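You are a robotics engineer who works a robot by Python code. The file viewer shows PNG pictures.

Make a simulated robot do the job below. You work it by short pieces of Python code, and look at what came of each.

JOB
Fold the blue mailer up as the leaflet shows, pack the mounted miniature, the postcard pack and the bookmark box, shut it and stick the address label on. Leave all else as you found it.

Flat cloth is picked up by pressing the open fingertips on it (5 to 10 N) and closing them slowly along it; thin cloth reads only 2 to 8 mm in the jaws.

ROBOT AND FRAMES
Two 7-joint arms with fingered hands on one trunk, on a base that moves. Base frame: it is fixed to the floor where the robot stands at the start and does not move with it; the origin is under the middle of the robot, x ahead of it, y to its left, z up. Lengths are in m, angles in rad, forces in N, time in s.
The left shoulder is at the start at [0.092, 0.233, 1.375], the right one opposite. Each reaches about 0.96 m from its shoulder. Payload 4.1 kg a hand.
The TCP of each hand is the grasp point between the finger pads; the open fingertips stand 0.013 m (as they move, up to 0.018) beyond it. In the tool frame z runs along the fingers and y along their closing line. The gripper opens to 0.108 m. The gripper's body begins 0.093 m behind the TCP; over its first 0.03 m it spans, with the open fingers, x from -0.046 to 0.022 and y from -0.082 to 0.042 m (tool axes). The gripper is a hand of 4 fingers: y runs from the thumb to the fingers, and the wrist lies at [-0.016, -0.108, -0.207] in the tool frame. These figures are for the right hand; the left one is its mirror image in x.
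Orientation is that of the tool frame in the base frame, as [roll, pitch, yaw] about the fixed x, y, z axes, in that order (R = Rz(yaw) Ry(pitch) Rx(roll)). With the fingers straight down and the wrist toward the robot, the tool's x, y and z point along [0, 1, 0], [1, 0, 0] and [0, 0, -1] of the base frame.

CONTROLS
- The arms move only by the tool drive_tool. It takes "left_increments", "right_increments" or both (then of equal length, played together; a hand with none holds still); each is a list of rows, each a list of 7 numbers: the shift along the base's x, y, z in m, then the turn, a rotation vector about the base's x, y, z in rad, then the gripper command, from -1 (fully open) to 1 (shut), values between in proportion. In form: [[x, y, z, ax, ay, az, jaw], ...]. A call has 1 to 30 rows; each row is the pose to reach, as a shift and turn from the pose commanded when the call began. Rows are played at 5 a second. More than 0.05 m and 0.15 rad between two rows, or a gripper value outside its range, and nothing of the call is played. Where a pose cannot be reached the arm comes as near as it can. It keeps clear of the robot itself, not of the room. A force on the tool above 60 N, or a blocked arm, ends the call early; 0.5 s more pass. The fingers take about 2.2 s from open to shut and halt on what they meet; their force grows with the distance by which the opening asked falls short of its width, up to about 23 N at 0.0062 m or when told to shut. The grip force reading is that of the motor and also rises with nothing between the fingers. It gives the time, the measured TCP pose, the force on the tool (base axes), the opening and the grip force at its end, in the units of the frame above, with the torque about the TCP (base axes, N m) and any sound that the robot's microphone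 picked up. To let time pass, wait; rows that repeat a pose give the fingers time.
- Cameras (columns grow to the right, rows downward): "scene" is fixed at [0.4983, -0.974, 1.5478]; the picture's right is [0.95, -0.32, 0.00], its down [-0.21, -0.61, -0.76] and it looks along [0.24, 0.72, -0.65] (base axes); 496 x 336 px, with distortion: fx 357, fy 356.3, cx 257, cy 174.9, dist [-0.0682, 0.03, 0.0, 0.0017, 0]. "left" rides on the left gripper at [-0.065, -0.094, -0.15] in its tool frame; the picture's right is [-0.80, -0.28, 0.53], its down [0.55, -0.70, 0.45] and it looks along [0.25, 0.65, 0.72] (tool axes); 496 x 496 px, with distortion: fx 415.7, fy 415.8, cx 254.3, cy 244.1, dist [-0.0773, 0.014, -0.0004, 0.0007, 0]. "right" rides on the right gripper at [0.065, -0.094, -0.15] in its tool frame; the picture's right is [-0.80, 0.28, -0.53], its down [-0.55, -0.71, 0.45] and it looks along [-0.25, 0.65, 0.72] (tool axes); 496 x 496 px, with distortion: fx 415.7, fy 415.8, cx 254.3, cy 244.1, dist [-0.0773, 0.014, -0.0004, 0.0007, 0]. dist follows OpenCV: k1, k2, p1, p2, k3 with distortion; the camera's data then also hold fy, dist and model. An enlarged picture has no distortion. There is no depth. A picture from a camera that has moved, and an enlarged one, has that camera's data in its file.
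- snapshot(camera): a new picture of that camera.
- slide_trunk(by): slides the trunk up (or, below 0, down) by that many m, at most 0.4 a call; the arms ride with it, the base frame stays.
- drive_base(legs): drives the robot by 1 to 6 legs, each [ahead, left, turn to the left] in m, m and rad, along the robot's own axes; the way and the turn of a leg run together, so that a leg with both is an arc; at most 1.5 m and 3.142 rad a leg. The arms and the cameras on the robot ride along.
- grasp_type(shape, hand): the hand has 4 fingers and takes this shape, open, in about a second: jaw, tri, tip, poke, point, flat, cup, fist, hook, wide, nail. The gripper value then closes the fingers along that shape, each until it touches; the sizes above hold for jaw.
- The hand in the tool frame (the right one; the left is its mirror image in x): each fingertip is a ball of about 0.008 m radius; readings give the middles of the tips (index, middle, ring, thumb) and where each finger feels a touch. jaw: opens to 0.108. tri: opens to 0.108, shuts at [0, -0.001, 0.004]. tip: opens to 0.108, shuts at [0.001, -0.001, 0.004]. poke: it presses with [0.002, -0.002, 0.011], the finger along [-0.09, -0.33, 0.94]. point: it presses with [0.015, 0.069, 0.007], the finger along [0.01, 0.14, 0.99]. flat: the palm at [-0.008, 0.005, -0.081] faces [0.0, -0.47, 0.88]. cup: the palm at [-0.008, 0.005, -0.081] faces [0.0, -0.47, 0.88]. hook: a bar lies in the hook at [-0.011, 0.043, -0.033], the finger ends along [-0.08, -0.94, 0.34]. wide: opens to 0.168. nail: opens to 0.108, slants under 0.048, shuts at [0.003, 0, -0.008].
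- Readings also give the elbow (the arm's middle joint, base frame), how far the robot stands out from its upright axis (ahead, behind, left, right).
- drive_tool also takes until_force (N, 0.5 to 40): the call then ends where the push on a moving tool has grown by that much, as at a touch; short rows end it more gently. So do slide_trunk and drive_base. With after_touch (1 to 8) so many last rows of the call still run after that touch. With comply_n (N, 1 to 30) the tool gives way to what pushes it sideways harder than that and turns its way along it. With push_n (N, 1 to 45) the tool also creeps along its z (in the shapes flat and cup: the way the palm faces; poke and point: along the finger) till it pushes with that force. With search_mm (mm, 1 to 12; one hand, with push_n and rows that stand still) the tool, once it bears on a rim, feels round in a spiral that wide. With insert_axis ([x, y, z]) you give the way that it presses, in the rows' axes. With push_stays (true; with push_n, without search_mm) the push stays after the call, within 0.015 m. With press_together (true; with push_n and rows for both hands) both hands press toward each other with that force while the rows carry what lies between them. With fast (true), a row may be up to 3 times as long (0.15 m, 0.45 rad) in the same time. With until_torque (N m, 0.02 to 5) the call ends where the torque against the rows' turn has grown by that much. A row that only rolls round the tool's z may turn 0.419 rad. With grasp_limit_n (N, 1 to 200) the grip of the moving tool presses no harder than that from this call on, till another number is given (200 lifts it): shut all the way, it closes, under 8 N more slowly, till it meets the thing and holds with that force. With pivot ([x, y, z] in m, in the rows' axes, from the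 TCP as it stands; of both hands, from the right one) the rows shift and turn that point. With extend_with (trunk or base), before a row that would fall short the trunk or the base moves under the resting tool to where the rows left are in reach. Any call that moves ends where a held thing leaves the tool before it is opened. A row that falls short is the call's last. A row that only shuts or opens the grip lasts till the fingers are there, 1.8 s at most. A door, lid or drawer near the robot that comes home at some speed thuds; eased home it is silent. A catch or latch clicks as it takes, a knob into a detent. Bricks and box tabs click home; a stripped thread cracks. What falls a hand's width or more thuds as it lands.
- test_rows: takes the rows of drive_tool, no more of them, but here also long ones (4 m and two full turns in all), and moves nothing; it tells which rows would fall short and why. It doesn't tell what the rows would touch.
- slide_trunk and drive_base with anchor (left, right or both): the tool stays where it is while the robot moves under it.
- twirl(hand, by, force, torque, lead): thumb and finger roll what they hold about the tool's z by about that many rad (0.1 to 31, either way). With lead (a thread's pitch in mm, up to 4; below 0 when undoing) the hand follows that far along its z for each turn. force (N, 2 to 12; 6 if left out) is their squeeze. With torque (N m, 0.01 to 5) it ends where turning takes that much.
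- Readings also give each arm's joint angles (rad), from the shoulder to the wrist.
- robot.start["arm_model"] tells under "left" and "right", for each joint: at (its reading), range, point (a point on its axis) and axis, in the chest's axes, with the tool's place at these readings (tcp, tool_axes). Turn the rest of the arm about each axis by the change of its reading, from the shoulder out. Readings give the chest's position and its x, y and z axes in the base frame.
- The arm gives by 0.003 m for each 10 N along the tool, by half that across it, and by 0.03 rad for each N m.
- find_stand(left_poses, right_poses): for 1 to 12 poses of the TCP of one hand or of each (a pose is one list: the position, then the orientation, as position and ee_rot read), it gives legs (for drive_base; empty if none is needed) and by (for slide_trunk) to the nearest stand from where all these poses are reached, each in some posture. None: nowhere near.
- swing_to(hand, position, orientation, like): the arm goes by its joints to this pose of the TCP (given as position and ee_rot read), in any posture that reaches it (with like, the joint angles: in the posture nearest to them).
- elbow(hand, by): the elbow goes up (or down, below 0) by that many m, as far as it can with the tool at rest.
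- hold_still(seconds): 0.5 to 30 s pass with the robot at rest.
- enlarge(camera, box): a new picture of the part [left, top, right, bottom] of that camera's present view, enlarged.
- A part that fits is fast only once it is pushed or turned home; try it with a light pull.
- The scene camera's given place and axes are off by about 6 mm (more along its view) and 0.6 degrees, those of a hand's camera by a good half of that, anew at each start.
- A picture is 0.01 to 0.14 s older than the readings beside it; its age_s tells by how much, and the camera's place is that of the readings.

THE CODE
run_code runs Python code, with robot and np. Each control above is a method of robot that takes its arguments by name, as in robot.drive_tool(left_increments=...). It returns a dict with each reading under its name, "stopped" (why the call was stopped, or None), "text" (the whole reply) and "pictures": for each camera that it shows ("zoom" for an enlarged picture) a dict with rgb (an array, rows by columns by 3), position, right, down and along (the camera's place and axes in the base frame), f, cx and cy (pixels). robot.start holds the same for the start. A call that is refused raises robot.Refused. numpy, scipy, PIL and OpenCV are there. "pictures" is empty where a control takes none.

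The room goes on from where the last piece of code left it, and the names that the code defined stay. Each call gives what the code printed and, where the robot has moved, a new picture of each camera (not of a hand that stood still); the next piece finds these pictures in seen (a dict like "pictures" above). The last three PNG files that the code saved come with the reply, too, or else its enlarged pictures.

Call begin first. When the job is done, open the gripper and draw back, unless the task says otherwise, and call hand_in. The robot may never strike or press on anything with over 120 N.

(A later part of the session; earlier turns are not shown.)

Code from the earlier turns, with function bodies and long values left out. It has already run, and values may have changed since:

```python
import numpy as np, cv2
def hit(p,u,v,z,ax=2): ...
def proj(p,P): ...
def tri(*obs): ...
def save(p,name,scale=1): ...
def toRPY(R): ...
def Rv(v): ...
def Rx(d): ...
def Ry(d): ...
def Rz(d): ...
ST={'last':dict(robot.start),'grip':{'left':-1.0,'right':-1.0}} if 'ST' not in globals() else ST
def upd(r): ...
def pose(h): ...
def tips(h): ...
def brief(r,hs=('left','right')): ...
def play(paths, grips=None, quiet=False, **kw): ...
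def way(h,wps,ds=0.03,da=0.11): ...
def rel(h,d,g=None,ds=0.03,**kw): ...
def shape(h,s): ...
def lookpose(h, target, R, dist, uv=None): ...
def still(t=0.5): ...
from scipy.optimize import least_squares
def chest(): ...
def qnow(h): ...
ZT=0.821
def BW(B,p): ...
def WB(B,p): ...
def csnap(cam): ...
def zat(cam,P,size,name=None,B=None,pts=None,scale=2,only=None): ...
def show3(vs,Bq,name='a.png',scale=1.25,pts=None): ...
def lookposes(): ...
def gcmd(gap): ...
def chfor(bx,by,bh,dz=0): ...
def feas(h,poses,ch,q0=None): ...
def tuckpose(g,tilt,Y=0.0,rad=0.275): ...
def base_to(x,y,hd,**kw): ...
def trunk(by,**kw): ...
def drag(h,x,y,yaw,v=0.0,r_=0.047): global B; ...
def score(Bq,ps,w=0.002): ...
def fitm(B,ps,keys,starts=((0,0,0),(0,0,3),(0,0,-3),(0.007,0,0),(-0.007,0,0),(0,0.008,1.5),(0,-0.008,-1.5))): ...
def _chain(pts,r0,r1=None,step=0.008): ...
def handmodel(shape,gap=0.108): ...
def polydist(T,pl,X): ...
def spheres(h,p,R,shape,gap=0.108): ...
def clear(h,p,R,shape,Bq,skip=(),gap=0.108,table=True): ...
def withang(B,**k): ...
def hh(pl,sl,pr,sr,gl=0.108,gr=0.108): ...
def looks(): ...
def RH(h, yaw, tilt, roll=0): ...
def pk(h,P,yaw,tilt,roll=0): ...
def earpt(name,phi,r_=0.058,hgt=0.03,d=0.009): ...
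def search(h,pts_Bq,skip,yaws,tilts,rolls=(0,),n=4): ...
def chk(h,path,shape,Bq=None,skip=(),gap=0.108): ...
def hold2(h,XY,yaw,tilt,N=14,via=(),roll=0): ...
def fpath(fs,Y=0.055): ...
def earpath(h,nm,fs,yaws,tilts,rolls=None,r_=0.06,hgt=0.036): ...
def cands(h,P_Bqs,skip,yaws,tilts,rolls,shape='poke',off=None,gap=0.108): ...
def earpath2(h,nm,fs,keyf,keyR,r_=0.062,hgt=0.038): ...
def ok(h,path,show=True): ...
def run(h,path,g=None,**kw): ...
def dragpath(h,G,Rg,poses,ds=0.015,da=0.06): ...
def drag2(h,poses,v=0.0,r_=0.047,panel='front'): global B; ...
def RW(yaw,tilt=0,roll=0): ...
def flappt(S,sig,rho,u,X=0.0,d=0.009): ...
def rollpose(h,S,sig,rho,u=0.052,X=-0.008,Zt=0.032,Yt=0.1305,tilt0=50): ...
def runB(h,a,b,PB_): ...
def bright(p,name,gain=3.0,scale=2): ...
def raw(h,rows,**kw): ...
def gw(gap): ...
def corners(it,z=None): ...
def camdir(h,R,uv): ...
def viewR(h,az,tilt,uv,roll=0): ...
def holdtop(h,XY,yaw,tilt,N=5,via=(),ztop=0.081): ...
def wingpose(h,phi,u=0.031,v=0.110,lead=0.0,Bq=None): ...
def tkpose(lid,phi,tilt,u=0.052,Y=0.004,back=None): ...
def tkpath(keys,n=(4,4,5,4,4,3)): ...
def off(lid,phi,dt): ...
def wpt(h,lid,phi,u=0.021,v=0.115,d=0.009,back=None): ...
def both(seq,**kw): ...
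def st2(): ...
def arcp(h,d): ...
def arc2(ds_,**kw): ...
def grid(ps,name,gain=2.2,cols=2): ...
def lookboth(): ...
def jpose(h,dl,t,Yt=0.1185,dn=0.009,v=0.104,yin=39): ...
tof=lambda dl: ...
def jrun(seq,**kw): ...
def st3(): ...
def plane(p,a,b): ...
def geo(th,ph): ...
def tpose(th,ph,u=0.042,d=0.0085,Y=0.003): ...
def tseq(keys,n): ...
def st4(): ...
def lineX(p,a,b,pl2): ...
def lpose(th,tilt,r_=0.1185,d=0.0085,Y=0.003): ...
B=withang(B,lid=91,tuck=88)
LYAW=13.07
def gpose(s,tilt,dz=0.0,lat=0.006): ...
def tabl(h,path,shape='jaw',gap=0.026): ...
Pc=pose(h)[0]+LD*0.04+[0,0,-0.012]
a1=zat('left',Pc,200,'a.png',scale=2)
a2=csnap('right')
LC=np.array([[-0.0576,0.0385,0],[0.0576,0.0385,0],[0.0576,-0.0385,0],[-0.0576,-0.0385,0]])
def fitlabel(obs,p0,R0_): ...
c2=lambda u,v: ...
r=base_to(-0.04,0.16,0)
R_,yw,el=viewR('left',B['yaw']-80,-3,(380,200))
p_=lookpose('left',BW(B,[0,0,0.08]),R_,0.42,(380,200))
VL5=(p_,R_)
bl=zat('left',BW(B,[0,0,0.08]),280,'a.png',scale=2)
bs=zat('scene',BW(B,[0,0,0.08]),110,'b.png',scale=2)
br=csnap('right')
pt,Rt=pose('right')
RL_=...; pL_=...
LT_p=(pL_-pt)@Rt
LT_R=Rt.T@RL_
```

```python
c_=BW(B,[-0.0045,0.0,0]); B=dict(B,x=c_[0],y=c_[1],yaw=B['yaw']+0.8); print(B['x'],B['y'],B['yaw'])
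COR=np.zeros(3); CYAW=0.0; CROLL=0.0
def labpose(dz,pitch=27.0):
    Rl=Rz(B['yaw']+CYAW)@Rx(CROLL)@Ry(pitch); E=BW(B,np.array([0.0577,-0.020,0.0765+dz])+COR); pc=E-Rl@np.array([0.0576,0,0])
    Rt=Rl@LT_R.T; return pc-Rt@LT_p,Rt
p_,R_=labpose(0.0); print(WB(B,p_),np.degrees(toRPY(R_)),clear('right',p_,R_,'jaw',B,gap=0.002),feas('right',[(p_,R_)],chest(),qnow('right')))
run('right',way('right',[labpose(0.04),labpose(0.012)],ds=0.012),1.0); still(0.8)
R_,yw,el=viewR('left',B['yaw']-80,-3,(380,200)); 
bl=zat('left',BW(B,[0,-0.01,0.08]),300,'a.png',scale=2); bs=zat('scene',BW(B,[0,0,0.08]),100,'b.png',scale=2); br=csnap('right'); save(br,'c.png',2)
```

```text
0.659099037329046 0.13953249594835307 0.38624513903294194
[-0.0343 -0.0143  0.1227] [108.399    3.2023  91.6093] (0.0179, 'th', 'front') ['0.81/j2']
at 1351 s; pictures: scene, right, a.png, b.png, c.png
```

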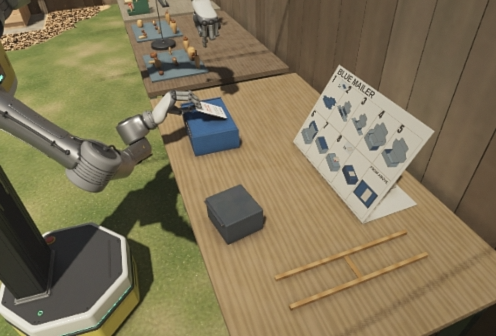

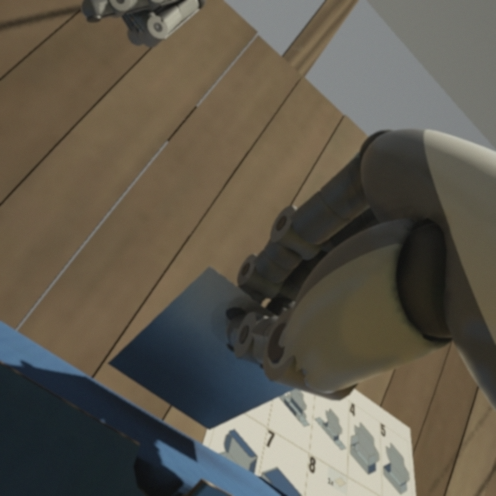

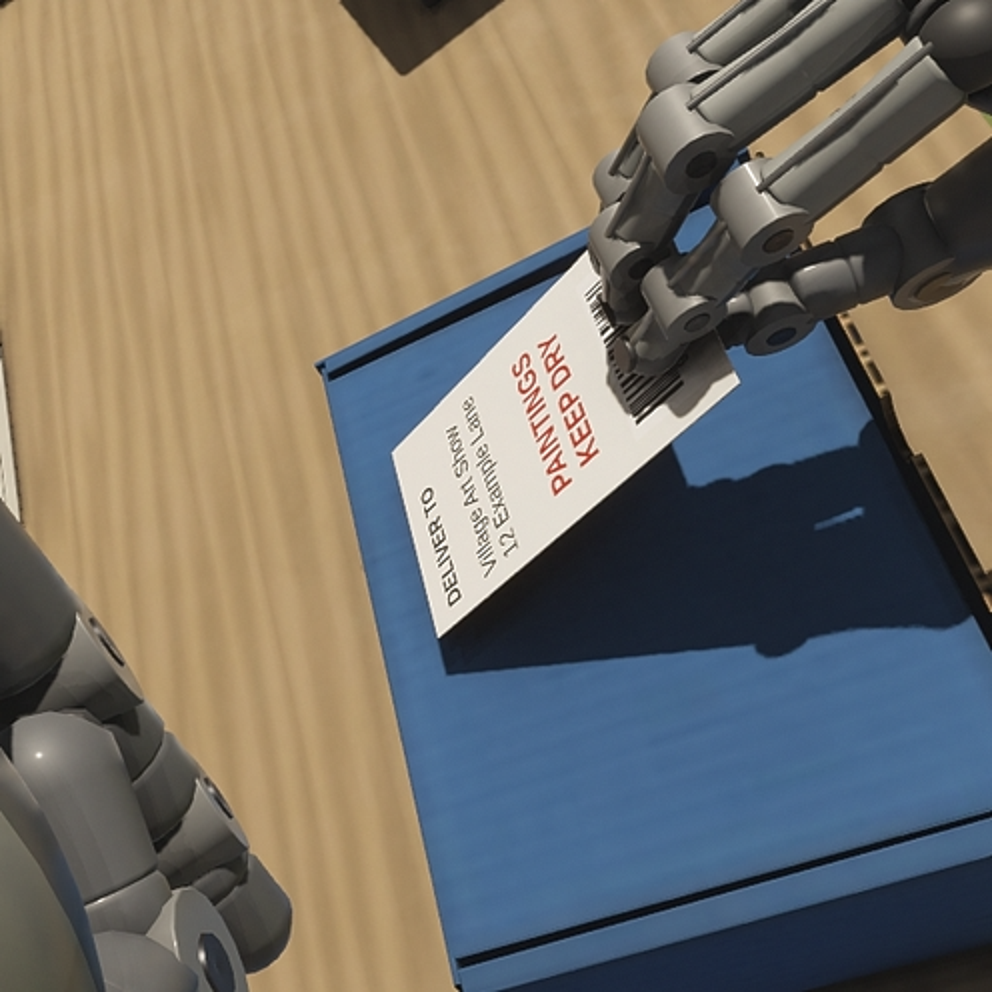

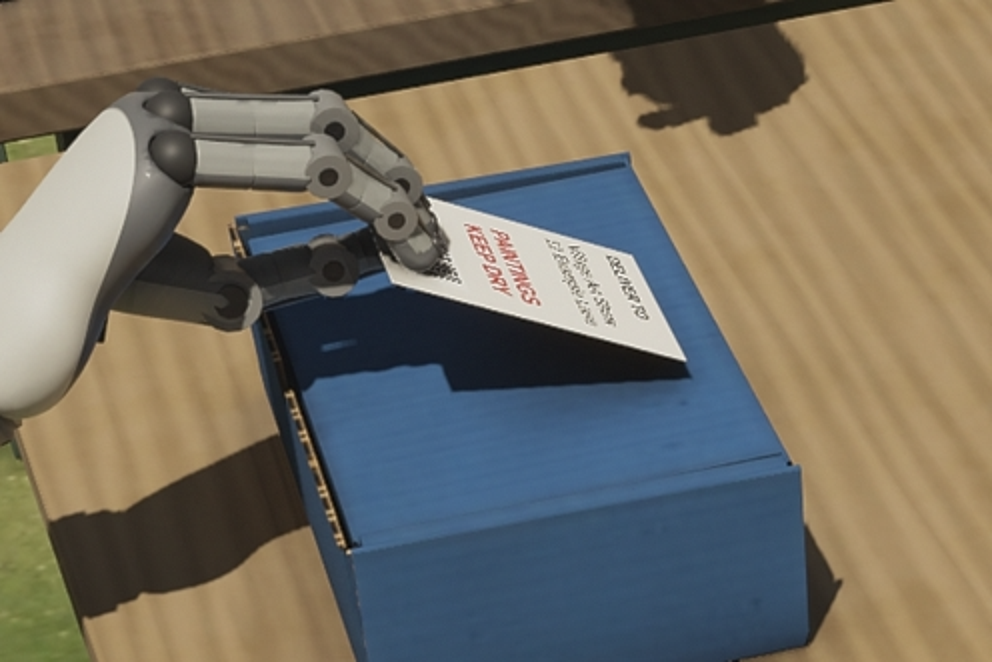

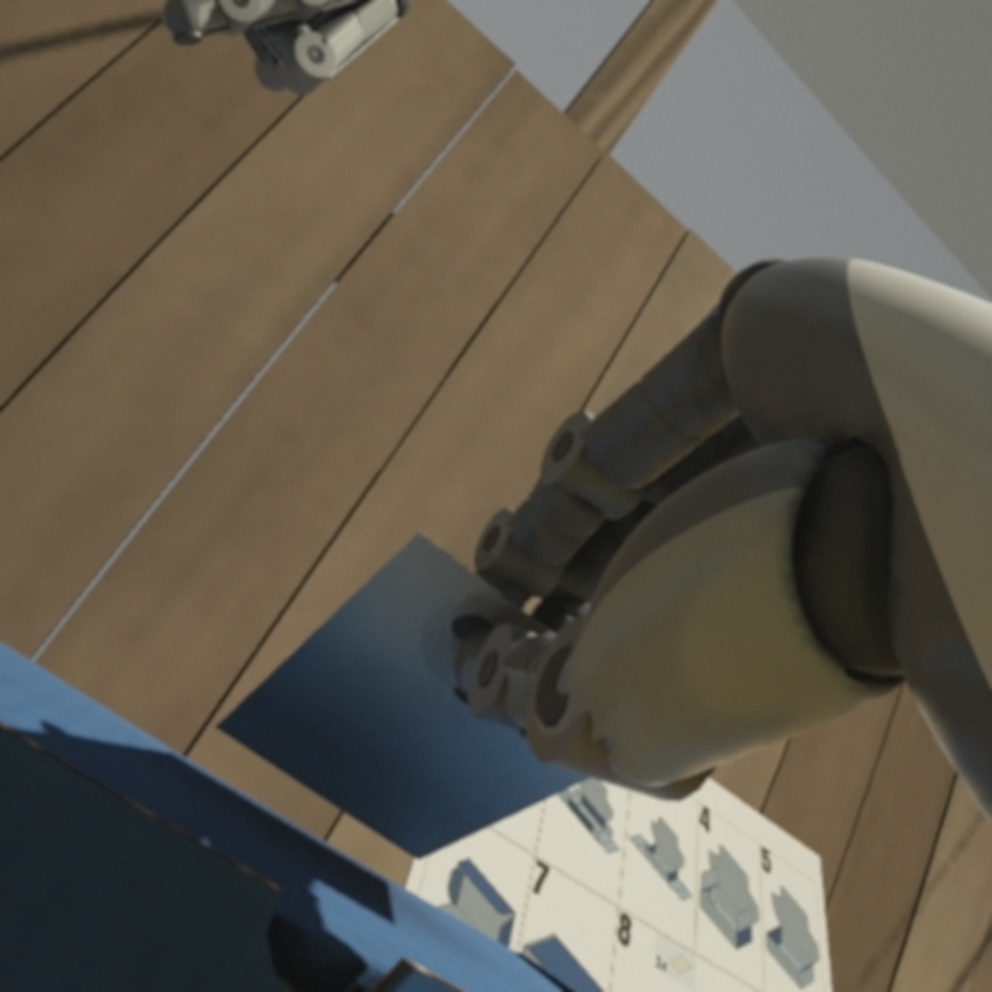

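```python
Q={}
for n,a,b in (('back R',(315,364),(801,466)),('back L',(456,988),(629,152)),('FL',(439,639),(635,254)),('FR',(391,454),(686,362))):
    X,e=tri((bl,*c2(*a)),(bs,*c2(*b))); Q[n]=WB(B,X); print(n,Q[n],e)
print('scene front R',WB(B,hit(bs,*c2(353,552),ZT+0.0775)),'front L',WB(B,hit(bs,*c2(235,217),ZT+0.0775)),'back R',WB(B,hit(bs,*c2(801,466),ZT+0.0775)),'back L',WB(B,hit(bs,*c2(629,152),ZT+0.0775)))
bm=(Q['back R']+Q['back L'])/2; fm=(Q['FL']+Q['FR'])/2; print('far edge - back edge mid',fm-bm)
db=Q['back L']-Q['back R']; df=Q['FL']-Q['FR']; print('yaw back',np.degrees(np.arctan2(-db[0],db[1])),'yaw label',np.degrees(np.arctan2(-df[0],df[1])),'roll',np.degrees(np.arctan2(df[2],df[1])),np.degrees(np.arctan2(db[2],db[1])),np.linalg.norm(df))
```

```text
back R [ 0.0803 -0.1205  0.0775] [0.0004, 0.0004]
back L [0.0792 0.1203 0.0787] [0.0015, 0.0015]
FL [0.0569 0.0202 0.0907] [0.0011, 0.0011]
FR [ 0.0571 -0.0561  0.088 ] [0.0001, 0.0001]
scene front R [-0.0786 -0.1188  0.0775] front L [-0.0779  0.1258  0.0775] back R [ 0.0808 -0.1203  0.0775] back L [0.0812 0.1234 0.0775]
far edge - back edge mid [-0.0227 -0.0179  0.0113]
yaw back 0.27583850302493823 yaw label 0.16495644336376372 roll 2.0506301789863683 0.29307031651900933 0.07633305002173627
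at 1351 s; pictures: none, as the robot has not moved
```

```python
COR=np.array([0.0005,-0.002,0]); CROLL=-1.6
run('right',[labpose(0.009),labpose(0.006)],1.0); still(0.5)
r=run('right',[labpose(z) for z in (0.004,0.002,0.0,-0.0015)],1.0,until_force=2); r=still(0.5); brief(r,('right',))
p1,R1=labpose(-0.0015); E=BW(B,np.array([0.0577,-0.020,0.075])+COR); Yax=Rz(B['yaw'])@np.array([0,1,0.]); Pp=p1+R1@np.array([0,0.002,0.0025])
def lowpose(da,dt):
    Pn=E+Rv(-Yax*np.radians(da))@(Pp-E); Rn=Rv(Yax*np.radians(dt))@R1
    return Pn-Rn@np.array([0,0.002,0.0025]),Rn
for da,dt in ((0,0),(5,5),(9,9)):
    pp=lowpose(da,dt); print(WB(B,pp[0]),np.degrees(toRPY(pp[1])),clear('right',*pp,'jaw',B,gap=0.002),clear('right',*pp,'jaw',B,gap=0.012))
bl=zat('left',BW(B,[0,-0.01,0.08]),300,'a.png',scale=2); bs=zat('scene',BW(B,[0,0,0.08]),100,'b.png',scale=2); br=csnap('right'); save(br,'c.png',1.5)
```

```text
t=1353.9 stop=None
  r p=[0.6244 0.1247 0.942 ] e=[108.2   4.5  91.8] F=[-0.5 -0.4  0.5] gap=0.0026 gf=14.3
  | left_mean force: [0.16, 0.23, 0.12]
  | right_mean force: [-0.09, -0.06, 0.13]
  | right_touch: [[0.0079, 0.003, 0.0029], [-0.0086, 0.001, 0.0025], [-0.0266, -0.0007, 0.0001], [0.0008, 0.0016, 0.0026]]
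[-0.0338 -0.015   0.121 ] [108.4333   4.802   91.6117] (0.0163, 'th', 'front') (0.0148, 'th', 'front')
[-0.0377 -0.015   0.1134] [113.4489   4.6769  92.0264] (0.015, 'th', 'front') (0.013, 'th', 'front')
[-0.0402 -0.015   0.107 ] [117.4599   4.5511  92.3492] (0.0126, 'th', 'front') (0.0099, 'th', 'lid')
at 1354 s; pictures: scene, right, a.png, b.png, c.png
```

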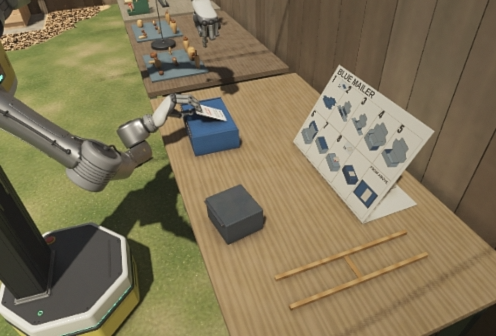

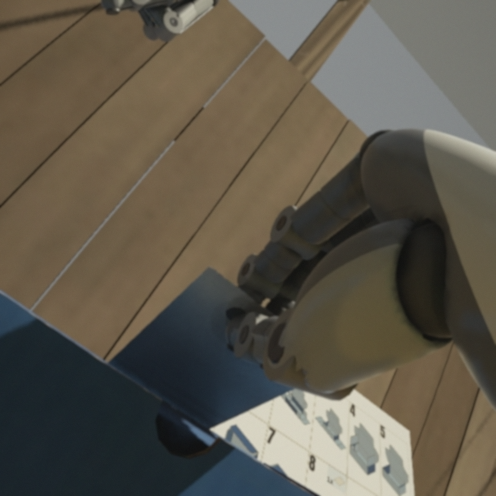

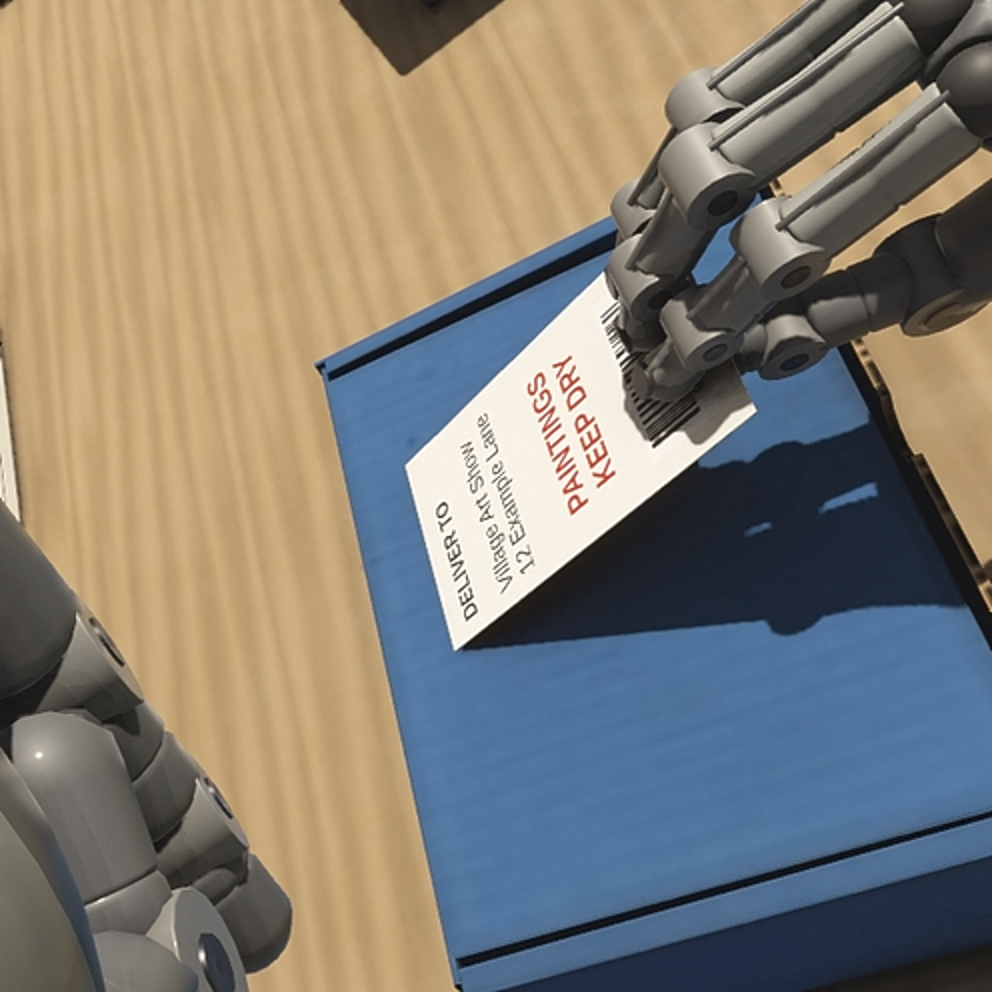

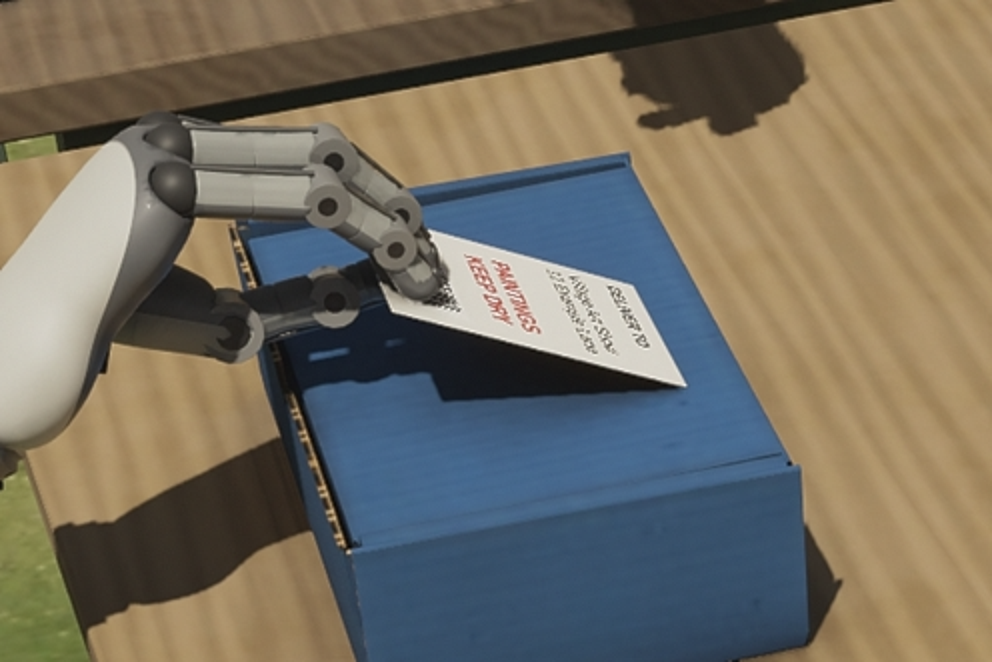

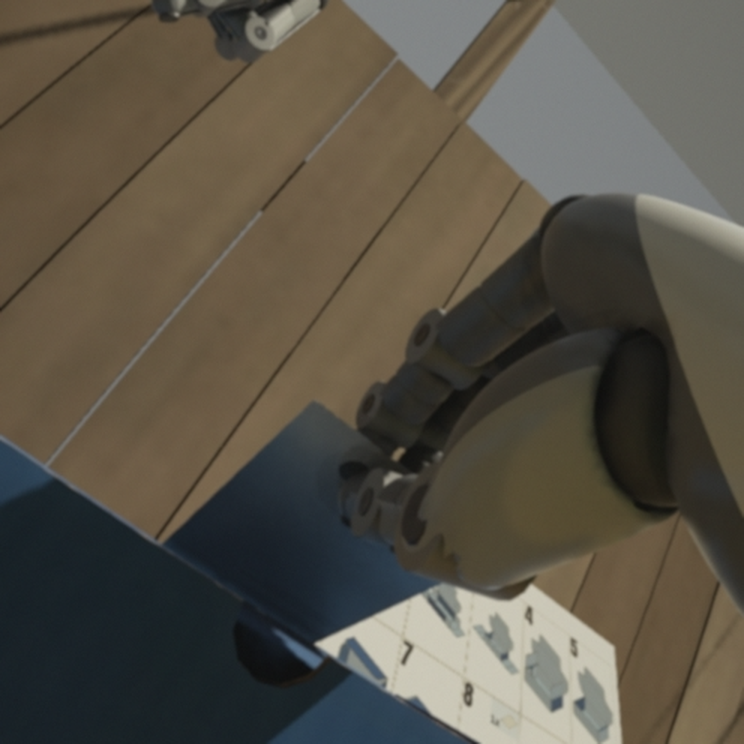

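```python
r=run('right',[lowpose(a,a*0.5) for a in (1.5,3,4.5,6,7)],1.0,until_force=3); r=still(0.6); brief(r,('right',))
bl=zat('left',BW(B,[0,-0.01,0.08]),300,'a.png',scale=2); bs=zat('scene',BW(B,[0,0,0.08]),100,'b.png',scale=2)
for o in ((60,20,0),(70,22,0),(75,22,-8)):
    pp=pk('left',BW(B,[0.048,-0.02,0.088]),*o); print(o,hh(pp,'poke',pose('right'),'jaw',0.1,0.004),clear('left',*pp,'poke',B,skip=[('itip','*')]),feas('left',[pp],chest(),qnow('left')))
```

```text
t=1356.0 stop=None
  r p=[0.62   0.1249 0.9331] e=[111.8   4.8  91.8] F=[-0.1 -0.6 -0.5] gap=0.0030 gf=14.4
  | left_mean force: [-0.03, -0.1, -0.11]
  | right_mean force: [0.2, 0.08, 0.57]
  | right_touch: [[0.0085, 0.0034, 0.0045], [-0.0083, 0.0005, 0.004], [-0.0269, 0.0003, 0.0002], [0.0013, 0.0018, 0.0005]]
(60, 20, 0) 0.0421 (0.0249, 'idx', 'lid') ['0.89/j3']
(70, 22, 0) 0.0506 (0.0248, 'idx', 'lid') ['0.90/j4']
(75, 22, -8) 0.0578 (0.0248, 'idx', 'lid') ['0.64/j4']
at 1356 s; pictures: scene, right, a.png, b.png
```

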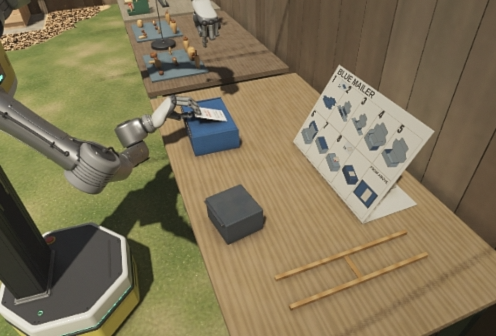

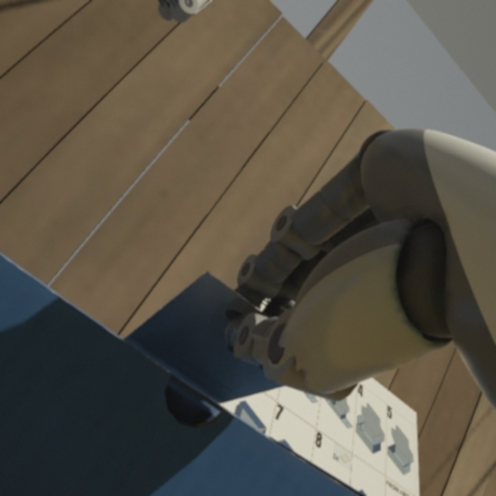

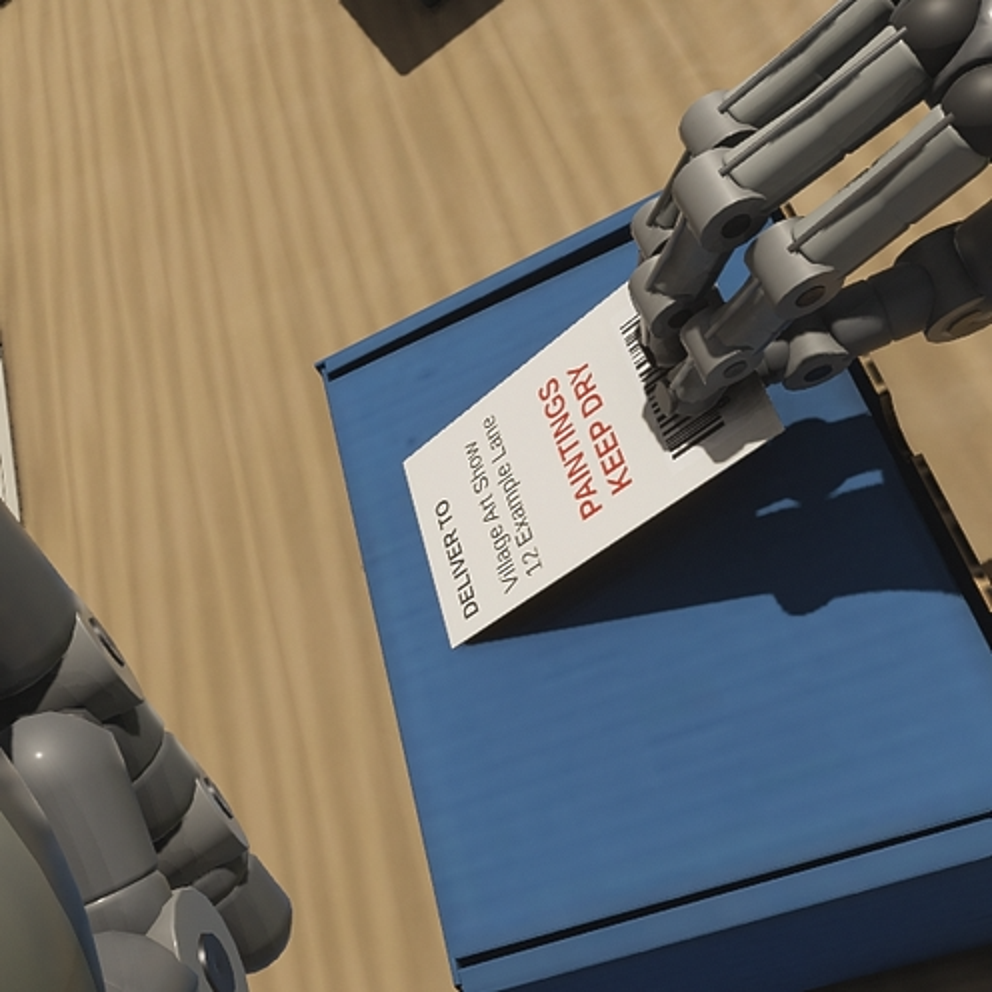

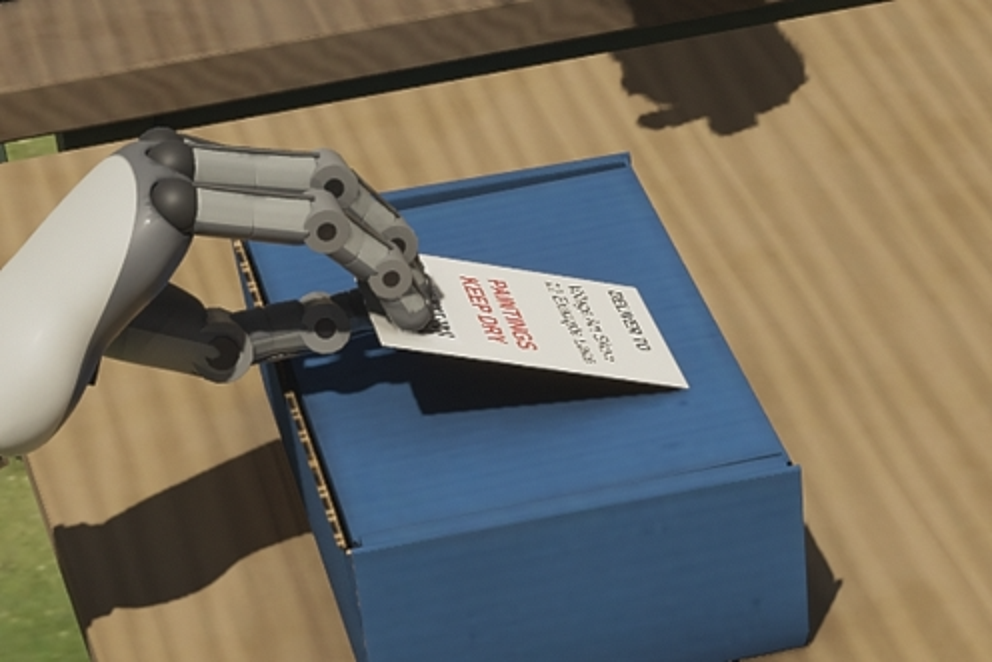

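```python
for n,a,b in (('FL',(452,649),(636,288)),('FR',(402,463),(689,388))):
    X,e=tri((bl,*c2(*a)),(bs,*c2(*b))); Q[n]=WB(B,X); print(n,Q[n],e)
fm=(Q['FL']+Q['FR'])/2; print('far edge - back edge mid',fm-bm)
OP=(68,22,0); Xp=fm[0]-0.010; Yp=fm[1]
run('left',way('left',[pk('left',BW(B,[Xp+0.01,0.06,0.16]),*OP),pk('left',BW(B,[Xp,Yp,0.115]),*OP),pk('left',BW(B,[Xp,Yp,0.098]),*OP)],ds=0.02))
r=still(0.6); print(WB(B,tips('left')[0]))
bl2=zat('left',BW(B,[0.03,-0.02,0.08]),300,'a.png',scale=1.5); bs2=zat('scene',BW(B,[0,0,0.08]),100,'b.png',scale=2,pts=[tips('left')[0],BW(B,[Xp,Yp,0.08])])
```

```text
FL [0.0562 0.0175 0.078 ] [0.0004, 0.0004]
FR [ 0.0568 -0.0586  0.0785] [0.0, 0.0]
far edge - back edge mid [-0.0233 -0.0205  0.0001]
[ 0.0487 -0.0223  0.0996]
at 1361 s; pictures: scene, left, a.png, b.png
```

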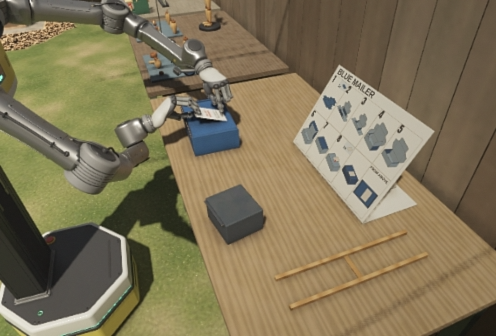

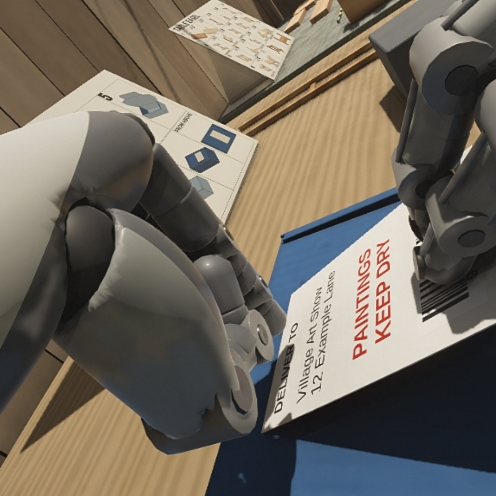

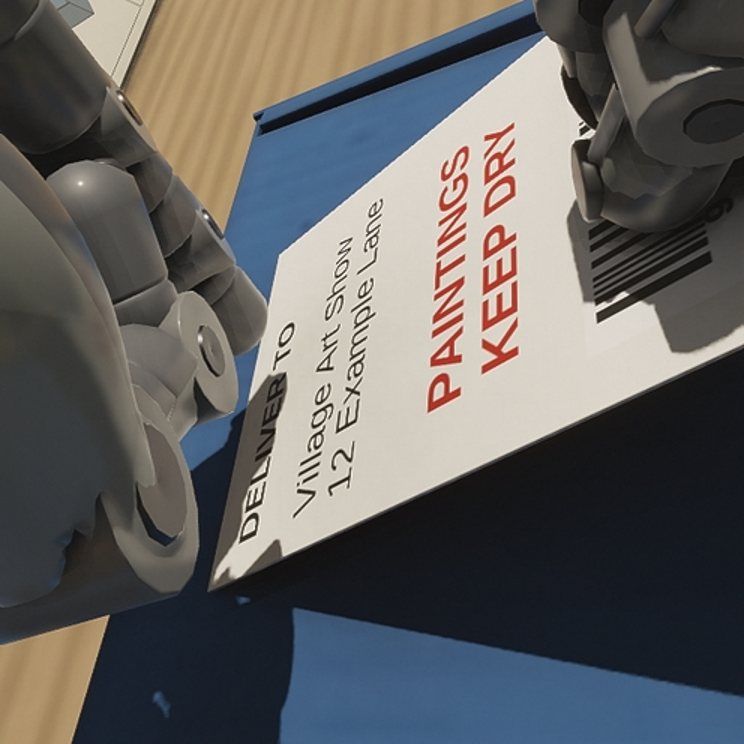

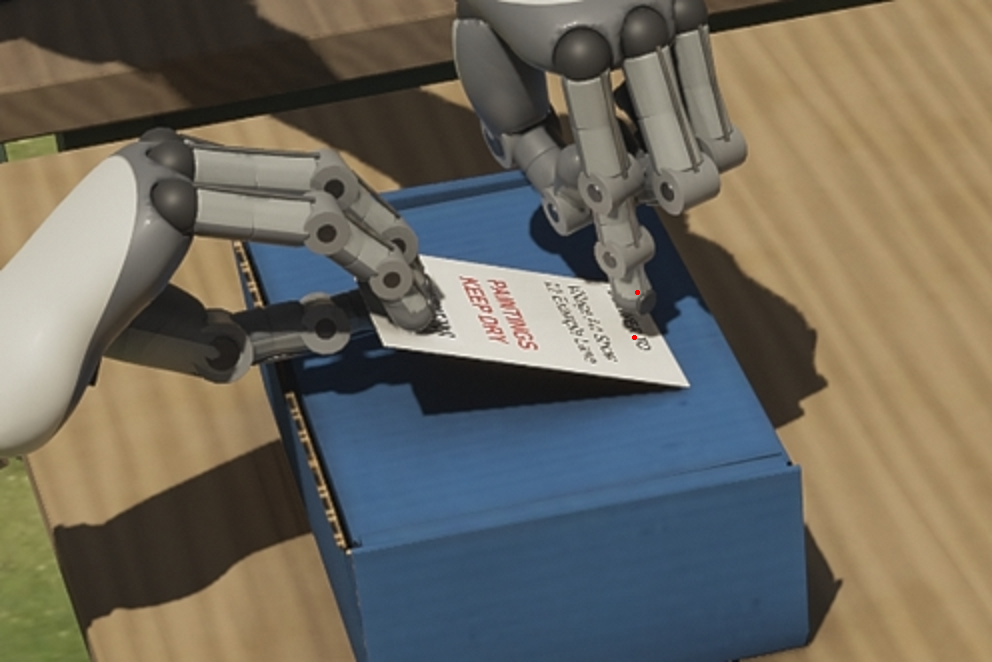

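```python
r=play({'left':way('left',[(pose('left')[0]+[0,0,-0.016],None)],ds=0.002)},until_force=1.2,quiet=True); print(r['stopped'])
r=upd(robot.drive_tool(left_increments=[[0,0,0,0,0,0,ST['grip']['left']]]*4,push_n=2,push_stays=True)); r=still(0.5); print(WB(B,tips('left')[0]),r['left_mean force'],r.get('left_touch'),r['right_mean force'])
assert r['left_mean force'][2]>0.8
g1=gcmd(0.011)
r=raw('right',[[0,0,0,0,0,0,g1]]*2); r=still(0.5); print(r['left_mean force'],r.get('right_touch'))
s1=zat('scene',BW(B,[0,0,0.08]),100); l1=csnap('left')
dX=-Rz(B['yaw'])@np.array([1,0,0.])
r=raw('right',[[*(dX*s),0,0,0,g1] for s in (0.002,0.004,0.006,0.008,0.010,0.012,0.015,0.018,0.021,0.025,0.03,0.04,0.05)]); r=still(0.8); print(r['left_mean force'],r.get('right_touch'),WB(B,tips('left')[0]),[l for l in r['text'].split('\n') if 'heard' in l])
s2=zat('scene',BW(B,[0,0,0.08]),100,'b.png',scale=2); l2=csnap('left'); save(l2,'a.png',1.5); save(s1,'c.png',1.5)
```

```text
stopped in row 8 (left hand): the force on the tool changed by as much as was asked; the commanded pose now lies on the row's line, as far along as the tool got
[ 0.0494 -0.0202  0.0884] [0.92, 0.25, 1.37] [[-0.0037, -0.0022, 0.0094], None, None, None] [-0.33, -0.43, 0.43]
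right stop  [0.62   0.1245 0.9331] gap 0.01 gf 0.1 F [-0.32, 0.25, 0.04] []
[0.22, 0.43, 1.54] None
right stop  [0.5705 0.1234 0.9299] gap 0.0098 gf 0.1 F [-1.7, 1.3, -0.6] []
[-0.05, 0.22, 1.22] None [ 0.0492 -0.0198  0.083 ] []
at 1370 s; pictures: scene, right, left, b.png, a.png, c.png
```

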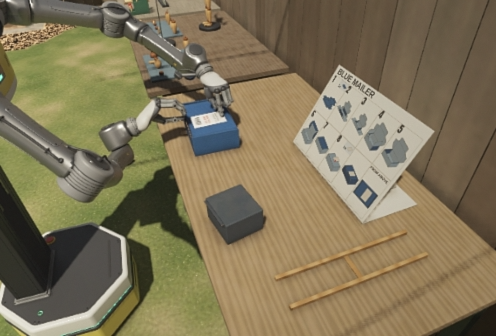

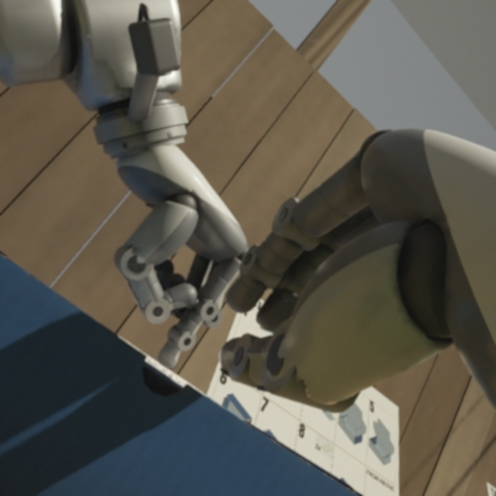

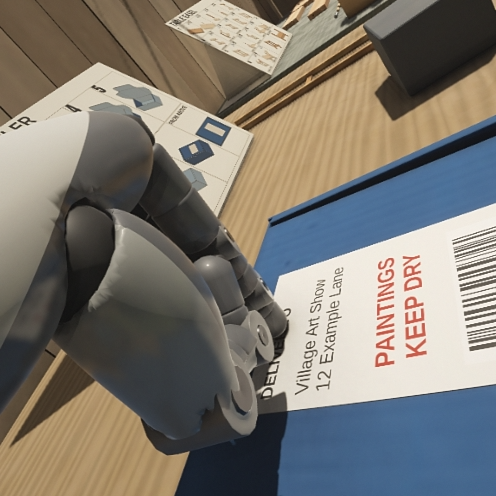

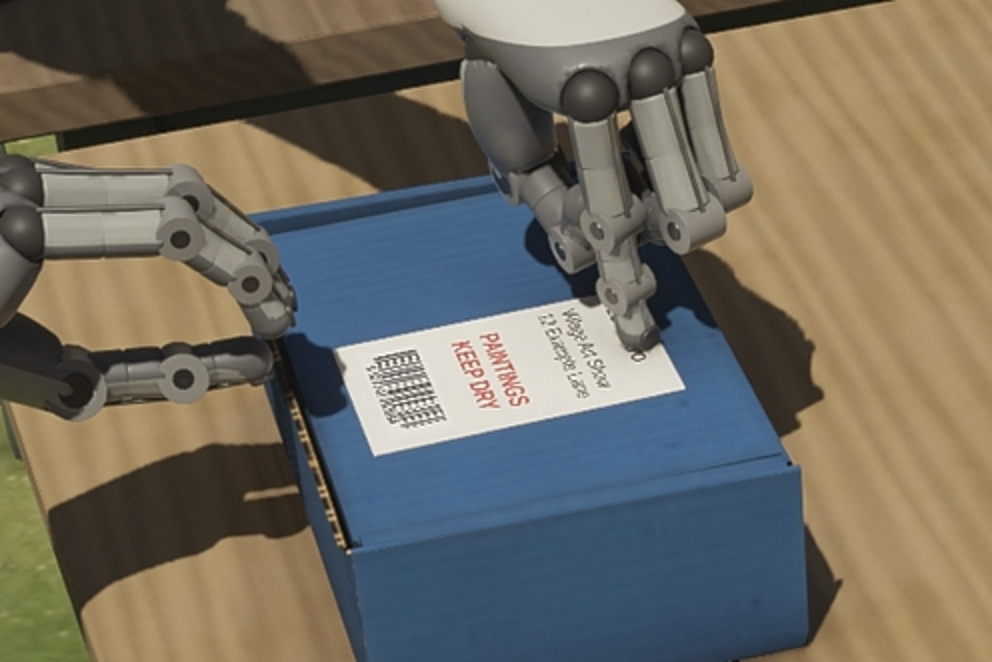

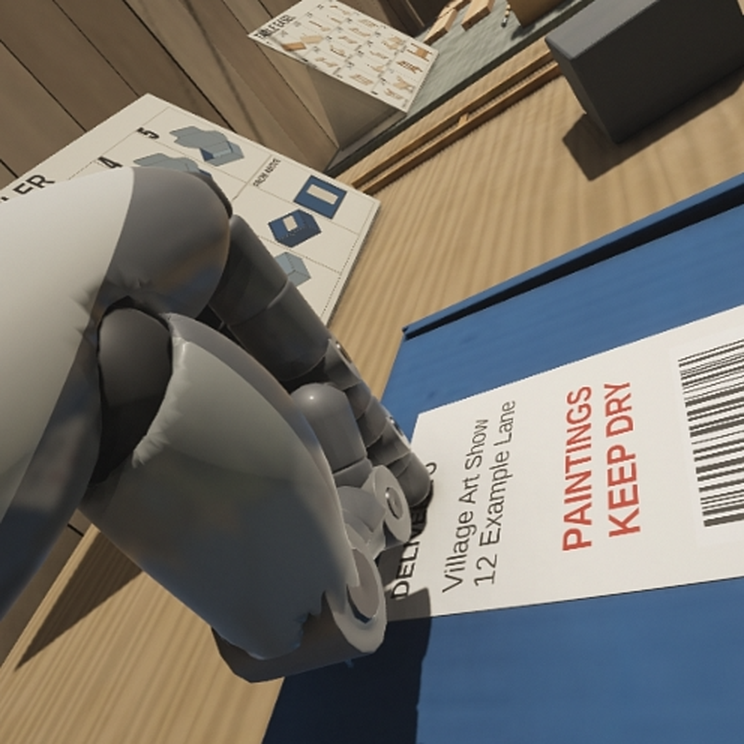

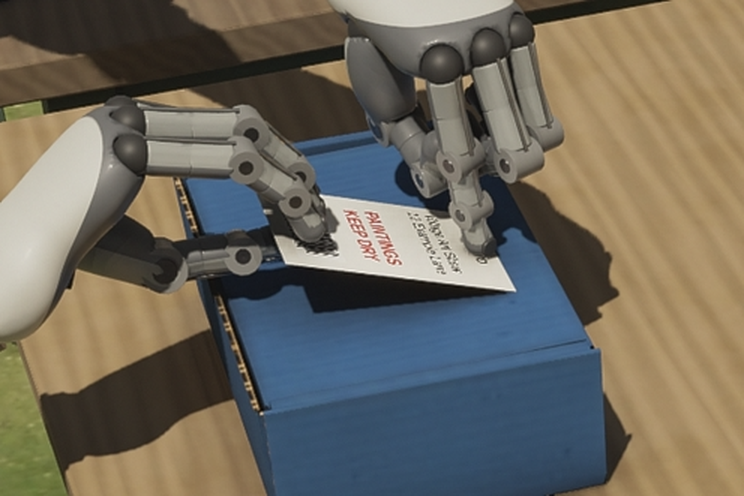

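```python
import inspect
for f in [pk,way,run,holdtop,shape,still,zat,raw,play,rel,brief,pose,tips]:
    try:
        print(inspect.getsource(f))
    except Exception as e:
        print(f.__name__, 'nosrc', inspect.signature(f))
print(B)
print(pose('left'),pose('right'))
p=csnap('scene'); save(p,'s.png',2)
p=csnap('left'); save(p,'l.png',2)
p=csnap('right'); save(p,'r.png',2)
```

```text
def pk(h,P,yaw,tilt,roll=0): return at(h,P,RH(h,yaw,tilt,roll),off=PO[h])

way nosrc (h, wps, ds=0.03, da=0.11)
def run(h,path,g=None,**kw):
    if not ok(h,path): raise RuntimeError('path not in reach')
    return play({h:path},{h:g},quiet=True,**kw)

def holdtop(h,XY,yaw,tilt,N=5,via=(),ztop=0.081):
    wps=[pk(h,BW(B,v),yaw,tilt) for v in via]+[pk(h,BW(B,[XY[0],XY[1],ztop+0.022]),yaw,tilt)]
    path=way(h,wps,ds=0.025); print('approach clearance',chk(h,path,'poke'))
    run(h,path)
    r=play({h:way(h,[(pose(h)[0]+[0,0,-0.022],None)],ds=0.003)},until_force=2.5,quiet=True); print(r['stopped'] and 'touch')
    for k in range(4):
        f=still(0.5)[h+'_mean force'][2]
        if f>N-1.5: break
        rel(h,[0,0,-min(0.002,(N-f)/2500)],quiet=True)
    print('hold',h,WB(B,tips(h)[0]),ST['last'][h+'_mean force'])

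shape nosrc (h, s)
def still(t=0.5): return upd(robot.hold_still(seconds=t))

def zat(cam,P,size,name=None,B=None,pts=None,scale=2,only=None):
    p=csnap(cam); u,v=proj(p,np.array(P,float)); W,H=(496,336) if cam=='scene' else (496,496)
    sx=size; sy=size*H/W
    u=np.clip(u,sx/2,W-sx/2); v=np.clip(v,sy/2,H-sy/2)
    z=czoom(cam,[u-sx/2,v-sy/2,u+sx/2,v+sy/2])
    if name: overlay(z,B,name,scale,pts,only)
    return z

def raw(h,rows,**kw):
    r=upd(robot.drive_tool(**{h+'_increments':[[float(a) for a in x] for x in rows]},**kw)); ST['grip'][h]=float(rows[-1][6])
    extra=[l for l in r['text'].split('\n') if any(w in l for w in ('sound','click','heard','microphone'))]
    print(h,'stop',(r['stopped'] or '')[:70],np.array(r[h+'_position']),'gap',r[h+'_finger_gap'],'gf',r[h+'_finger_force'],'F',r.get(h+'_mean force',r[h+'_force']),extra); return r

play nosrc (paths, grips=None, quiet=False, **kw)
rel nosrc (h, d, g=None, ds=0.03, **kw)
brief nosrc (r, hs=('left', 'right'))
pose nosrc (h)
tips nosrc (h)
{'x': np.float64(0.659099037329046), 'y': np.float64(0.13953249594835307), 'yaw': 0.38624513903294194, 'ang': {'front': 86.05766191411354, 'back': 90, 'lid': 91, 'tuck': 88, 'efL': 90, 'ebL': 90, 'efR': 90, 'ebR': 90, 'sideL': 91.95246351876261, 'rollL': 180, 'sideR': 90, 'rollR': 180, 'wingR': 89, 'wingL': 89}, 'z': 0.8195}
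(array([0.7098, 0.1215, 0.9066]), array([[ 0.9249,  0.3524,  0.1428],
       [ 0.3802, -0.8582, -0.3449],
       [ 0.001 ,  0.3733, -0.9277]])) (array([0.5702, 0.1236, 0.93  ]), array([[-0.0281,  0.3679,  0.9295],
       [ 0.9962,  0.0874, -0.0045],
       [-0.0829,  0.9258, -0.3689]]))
at 1370 s; pictures: s.png, l.png, r.png
```

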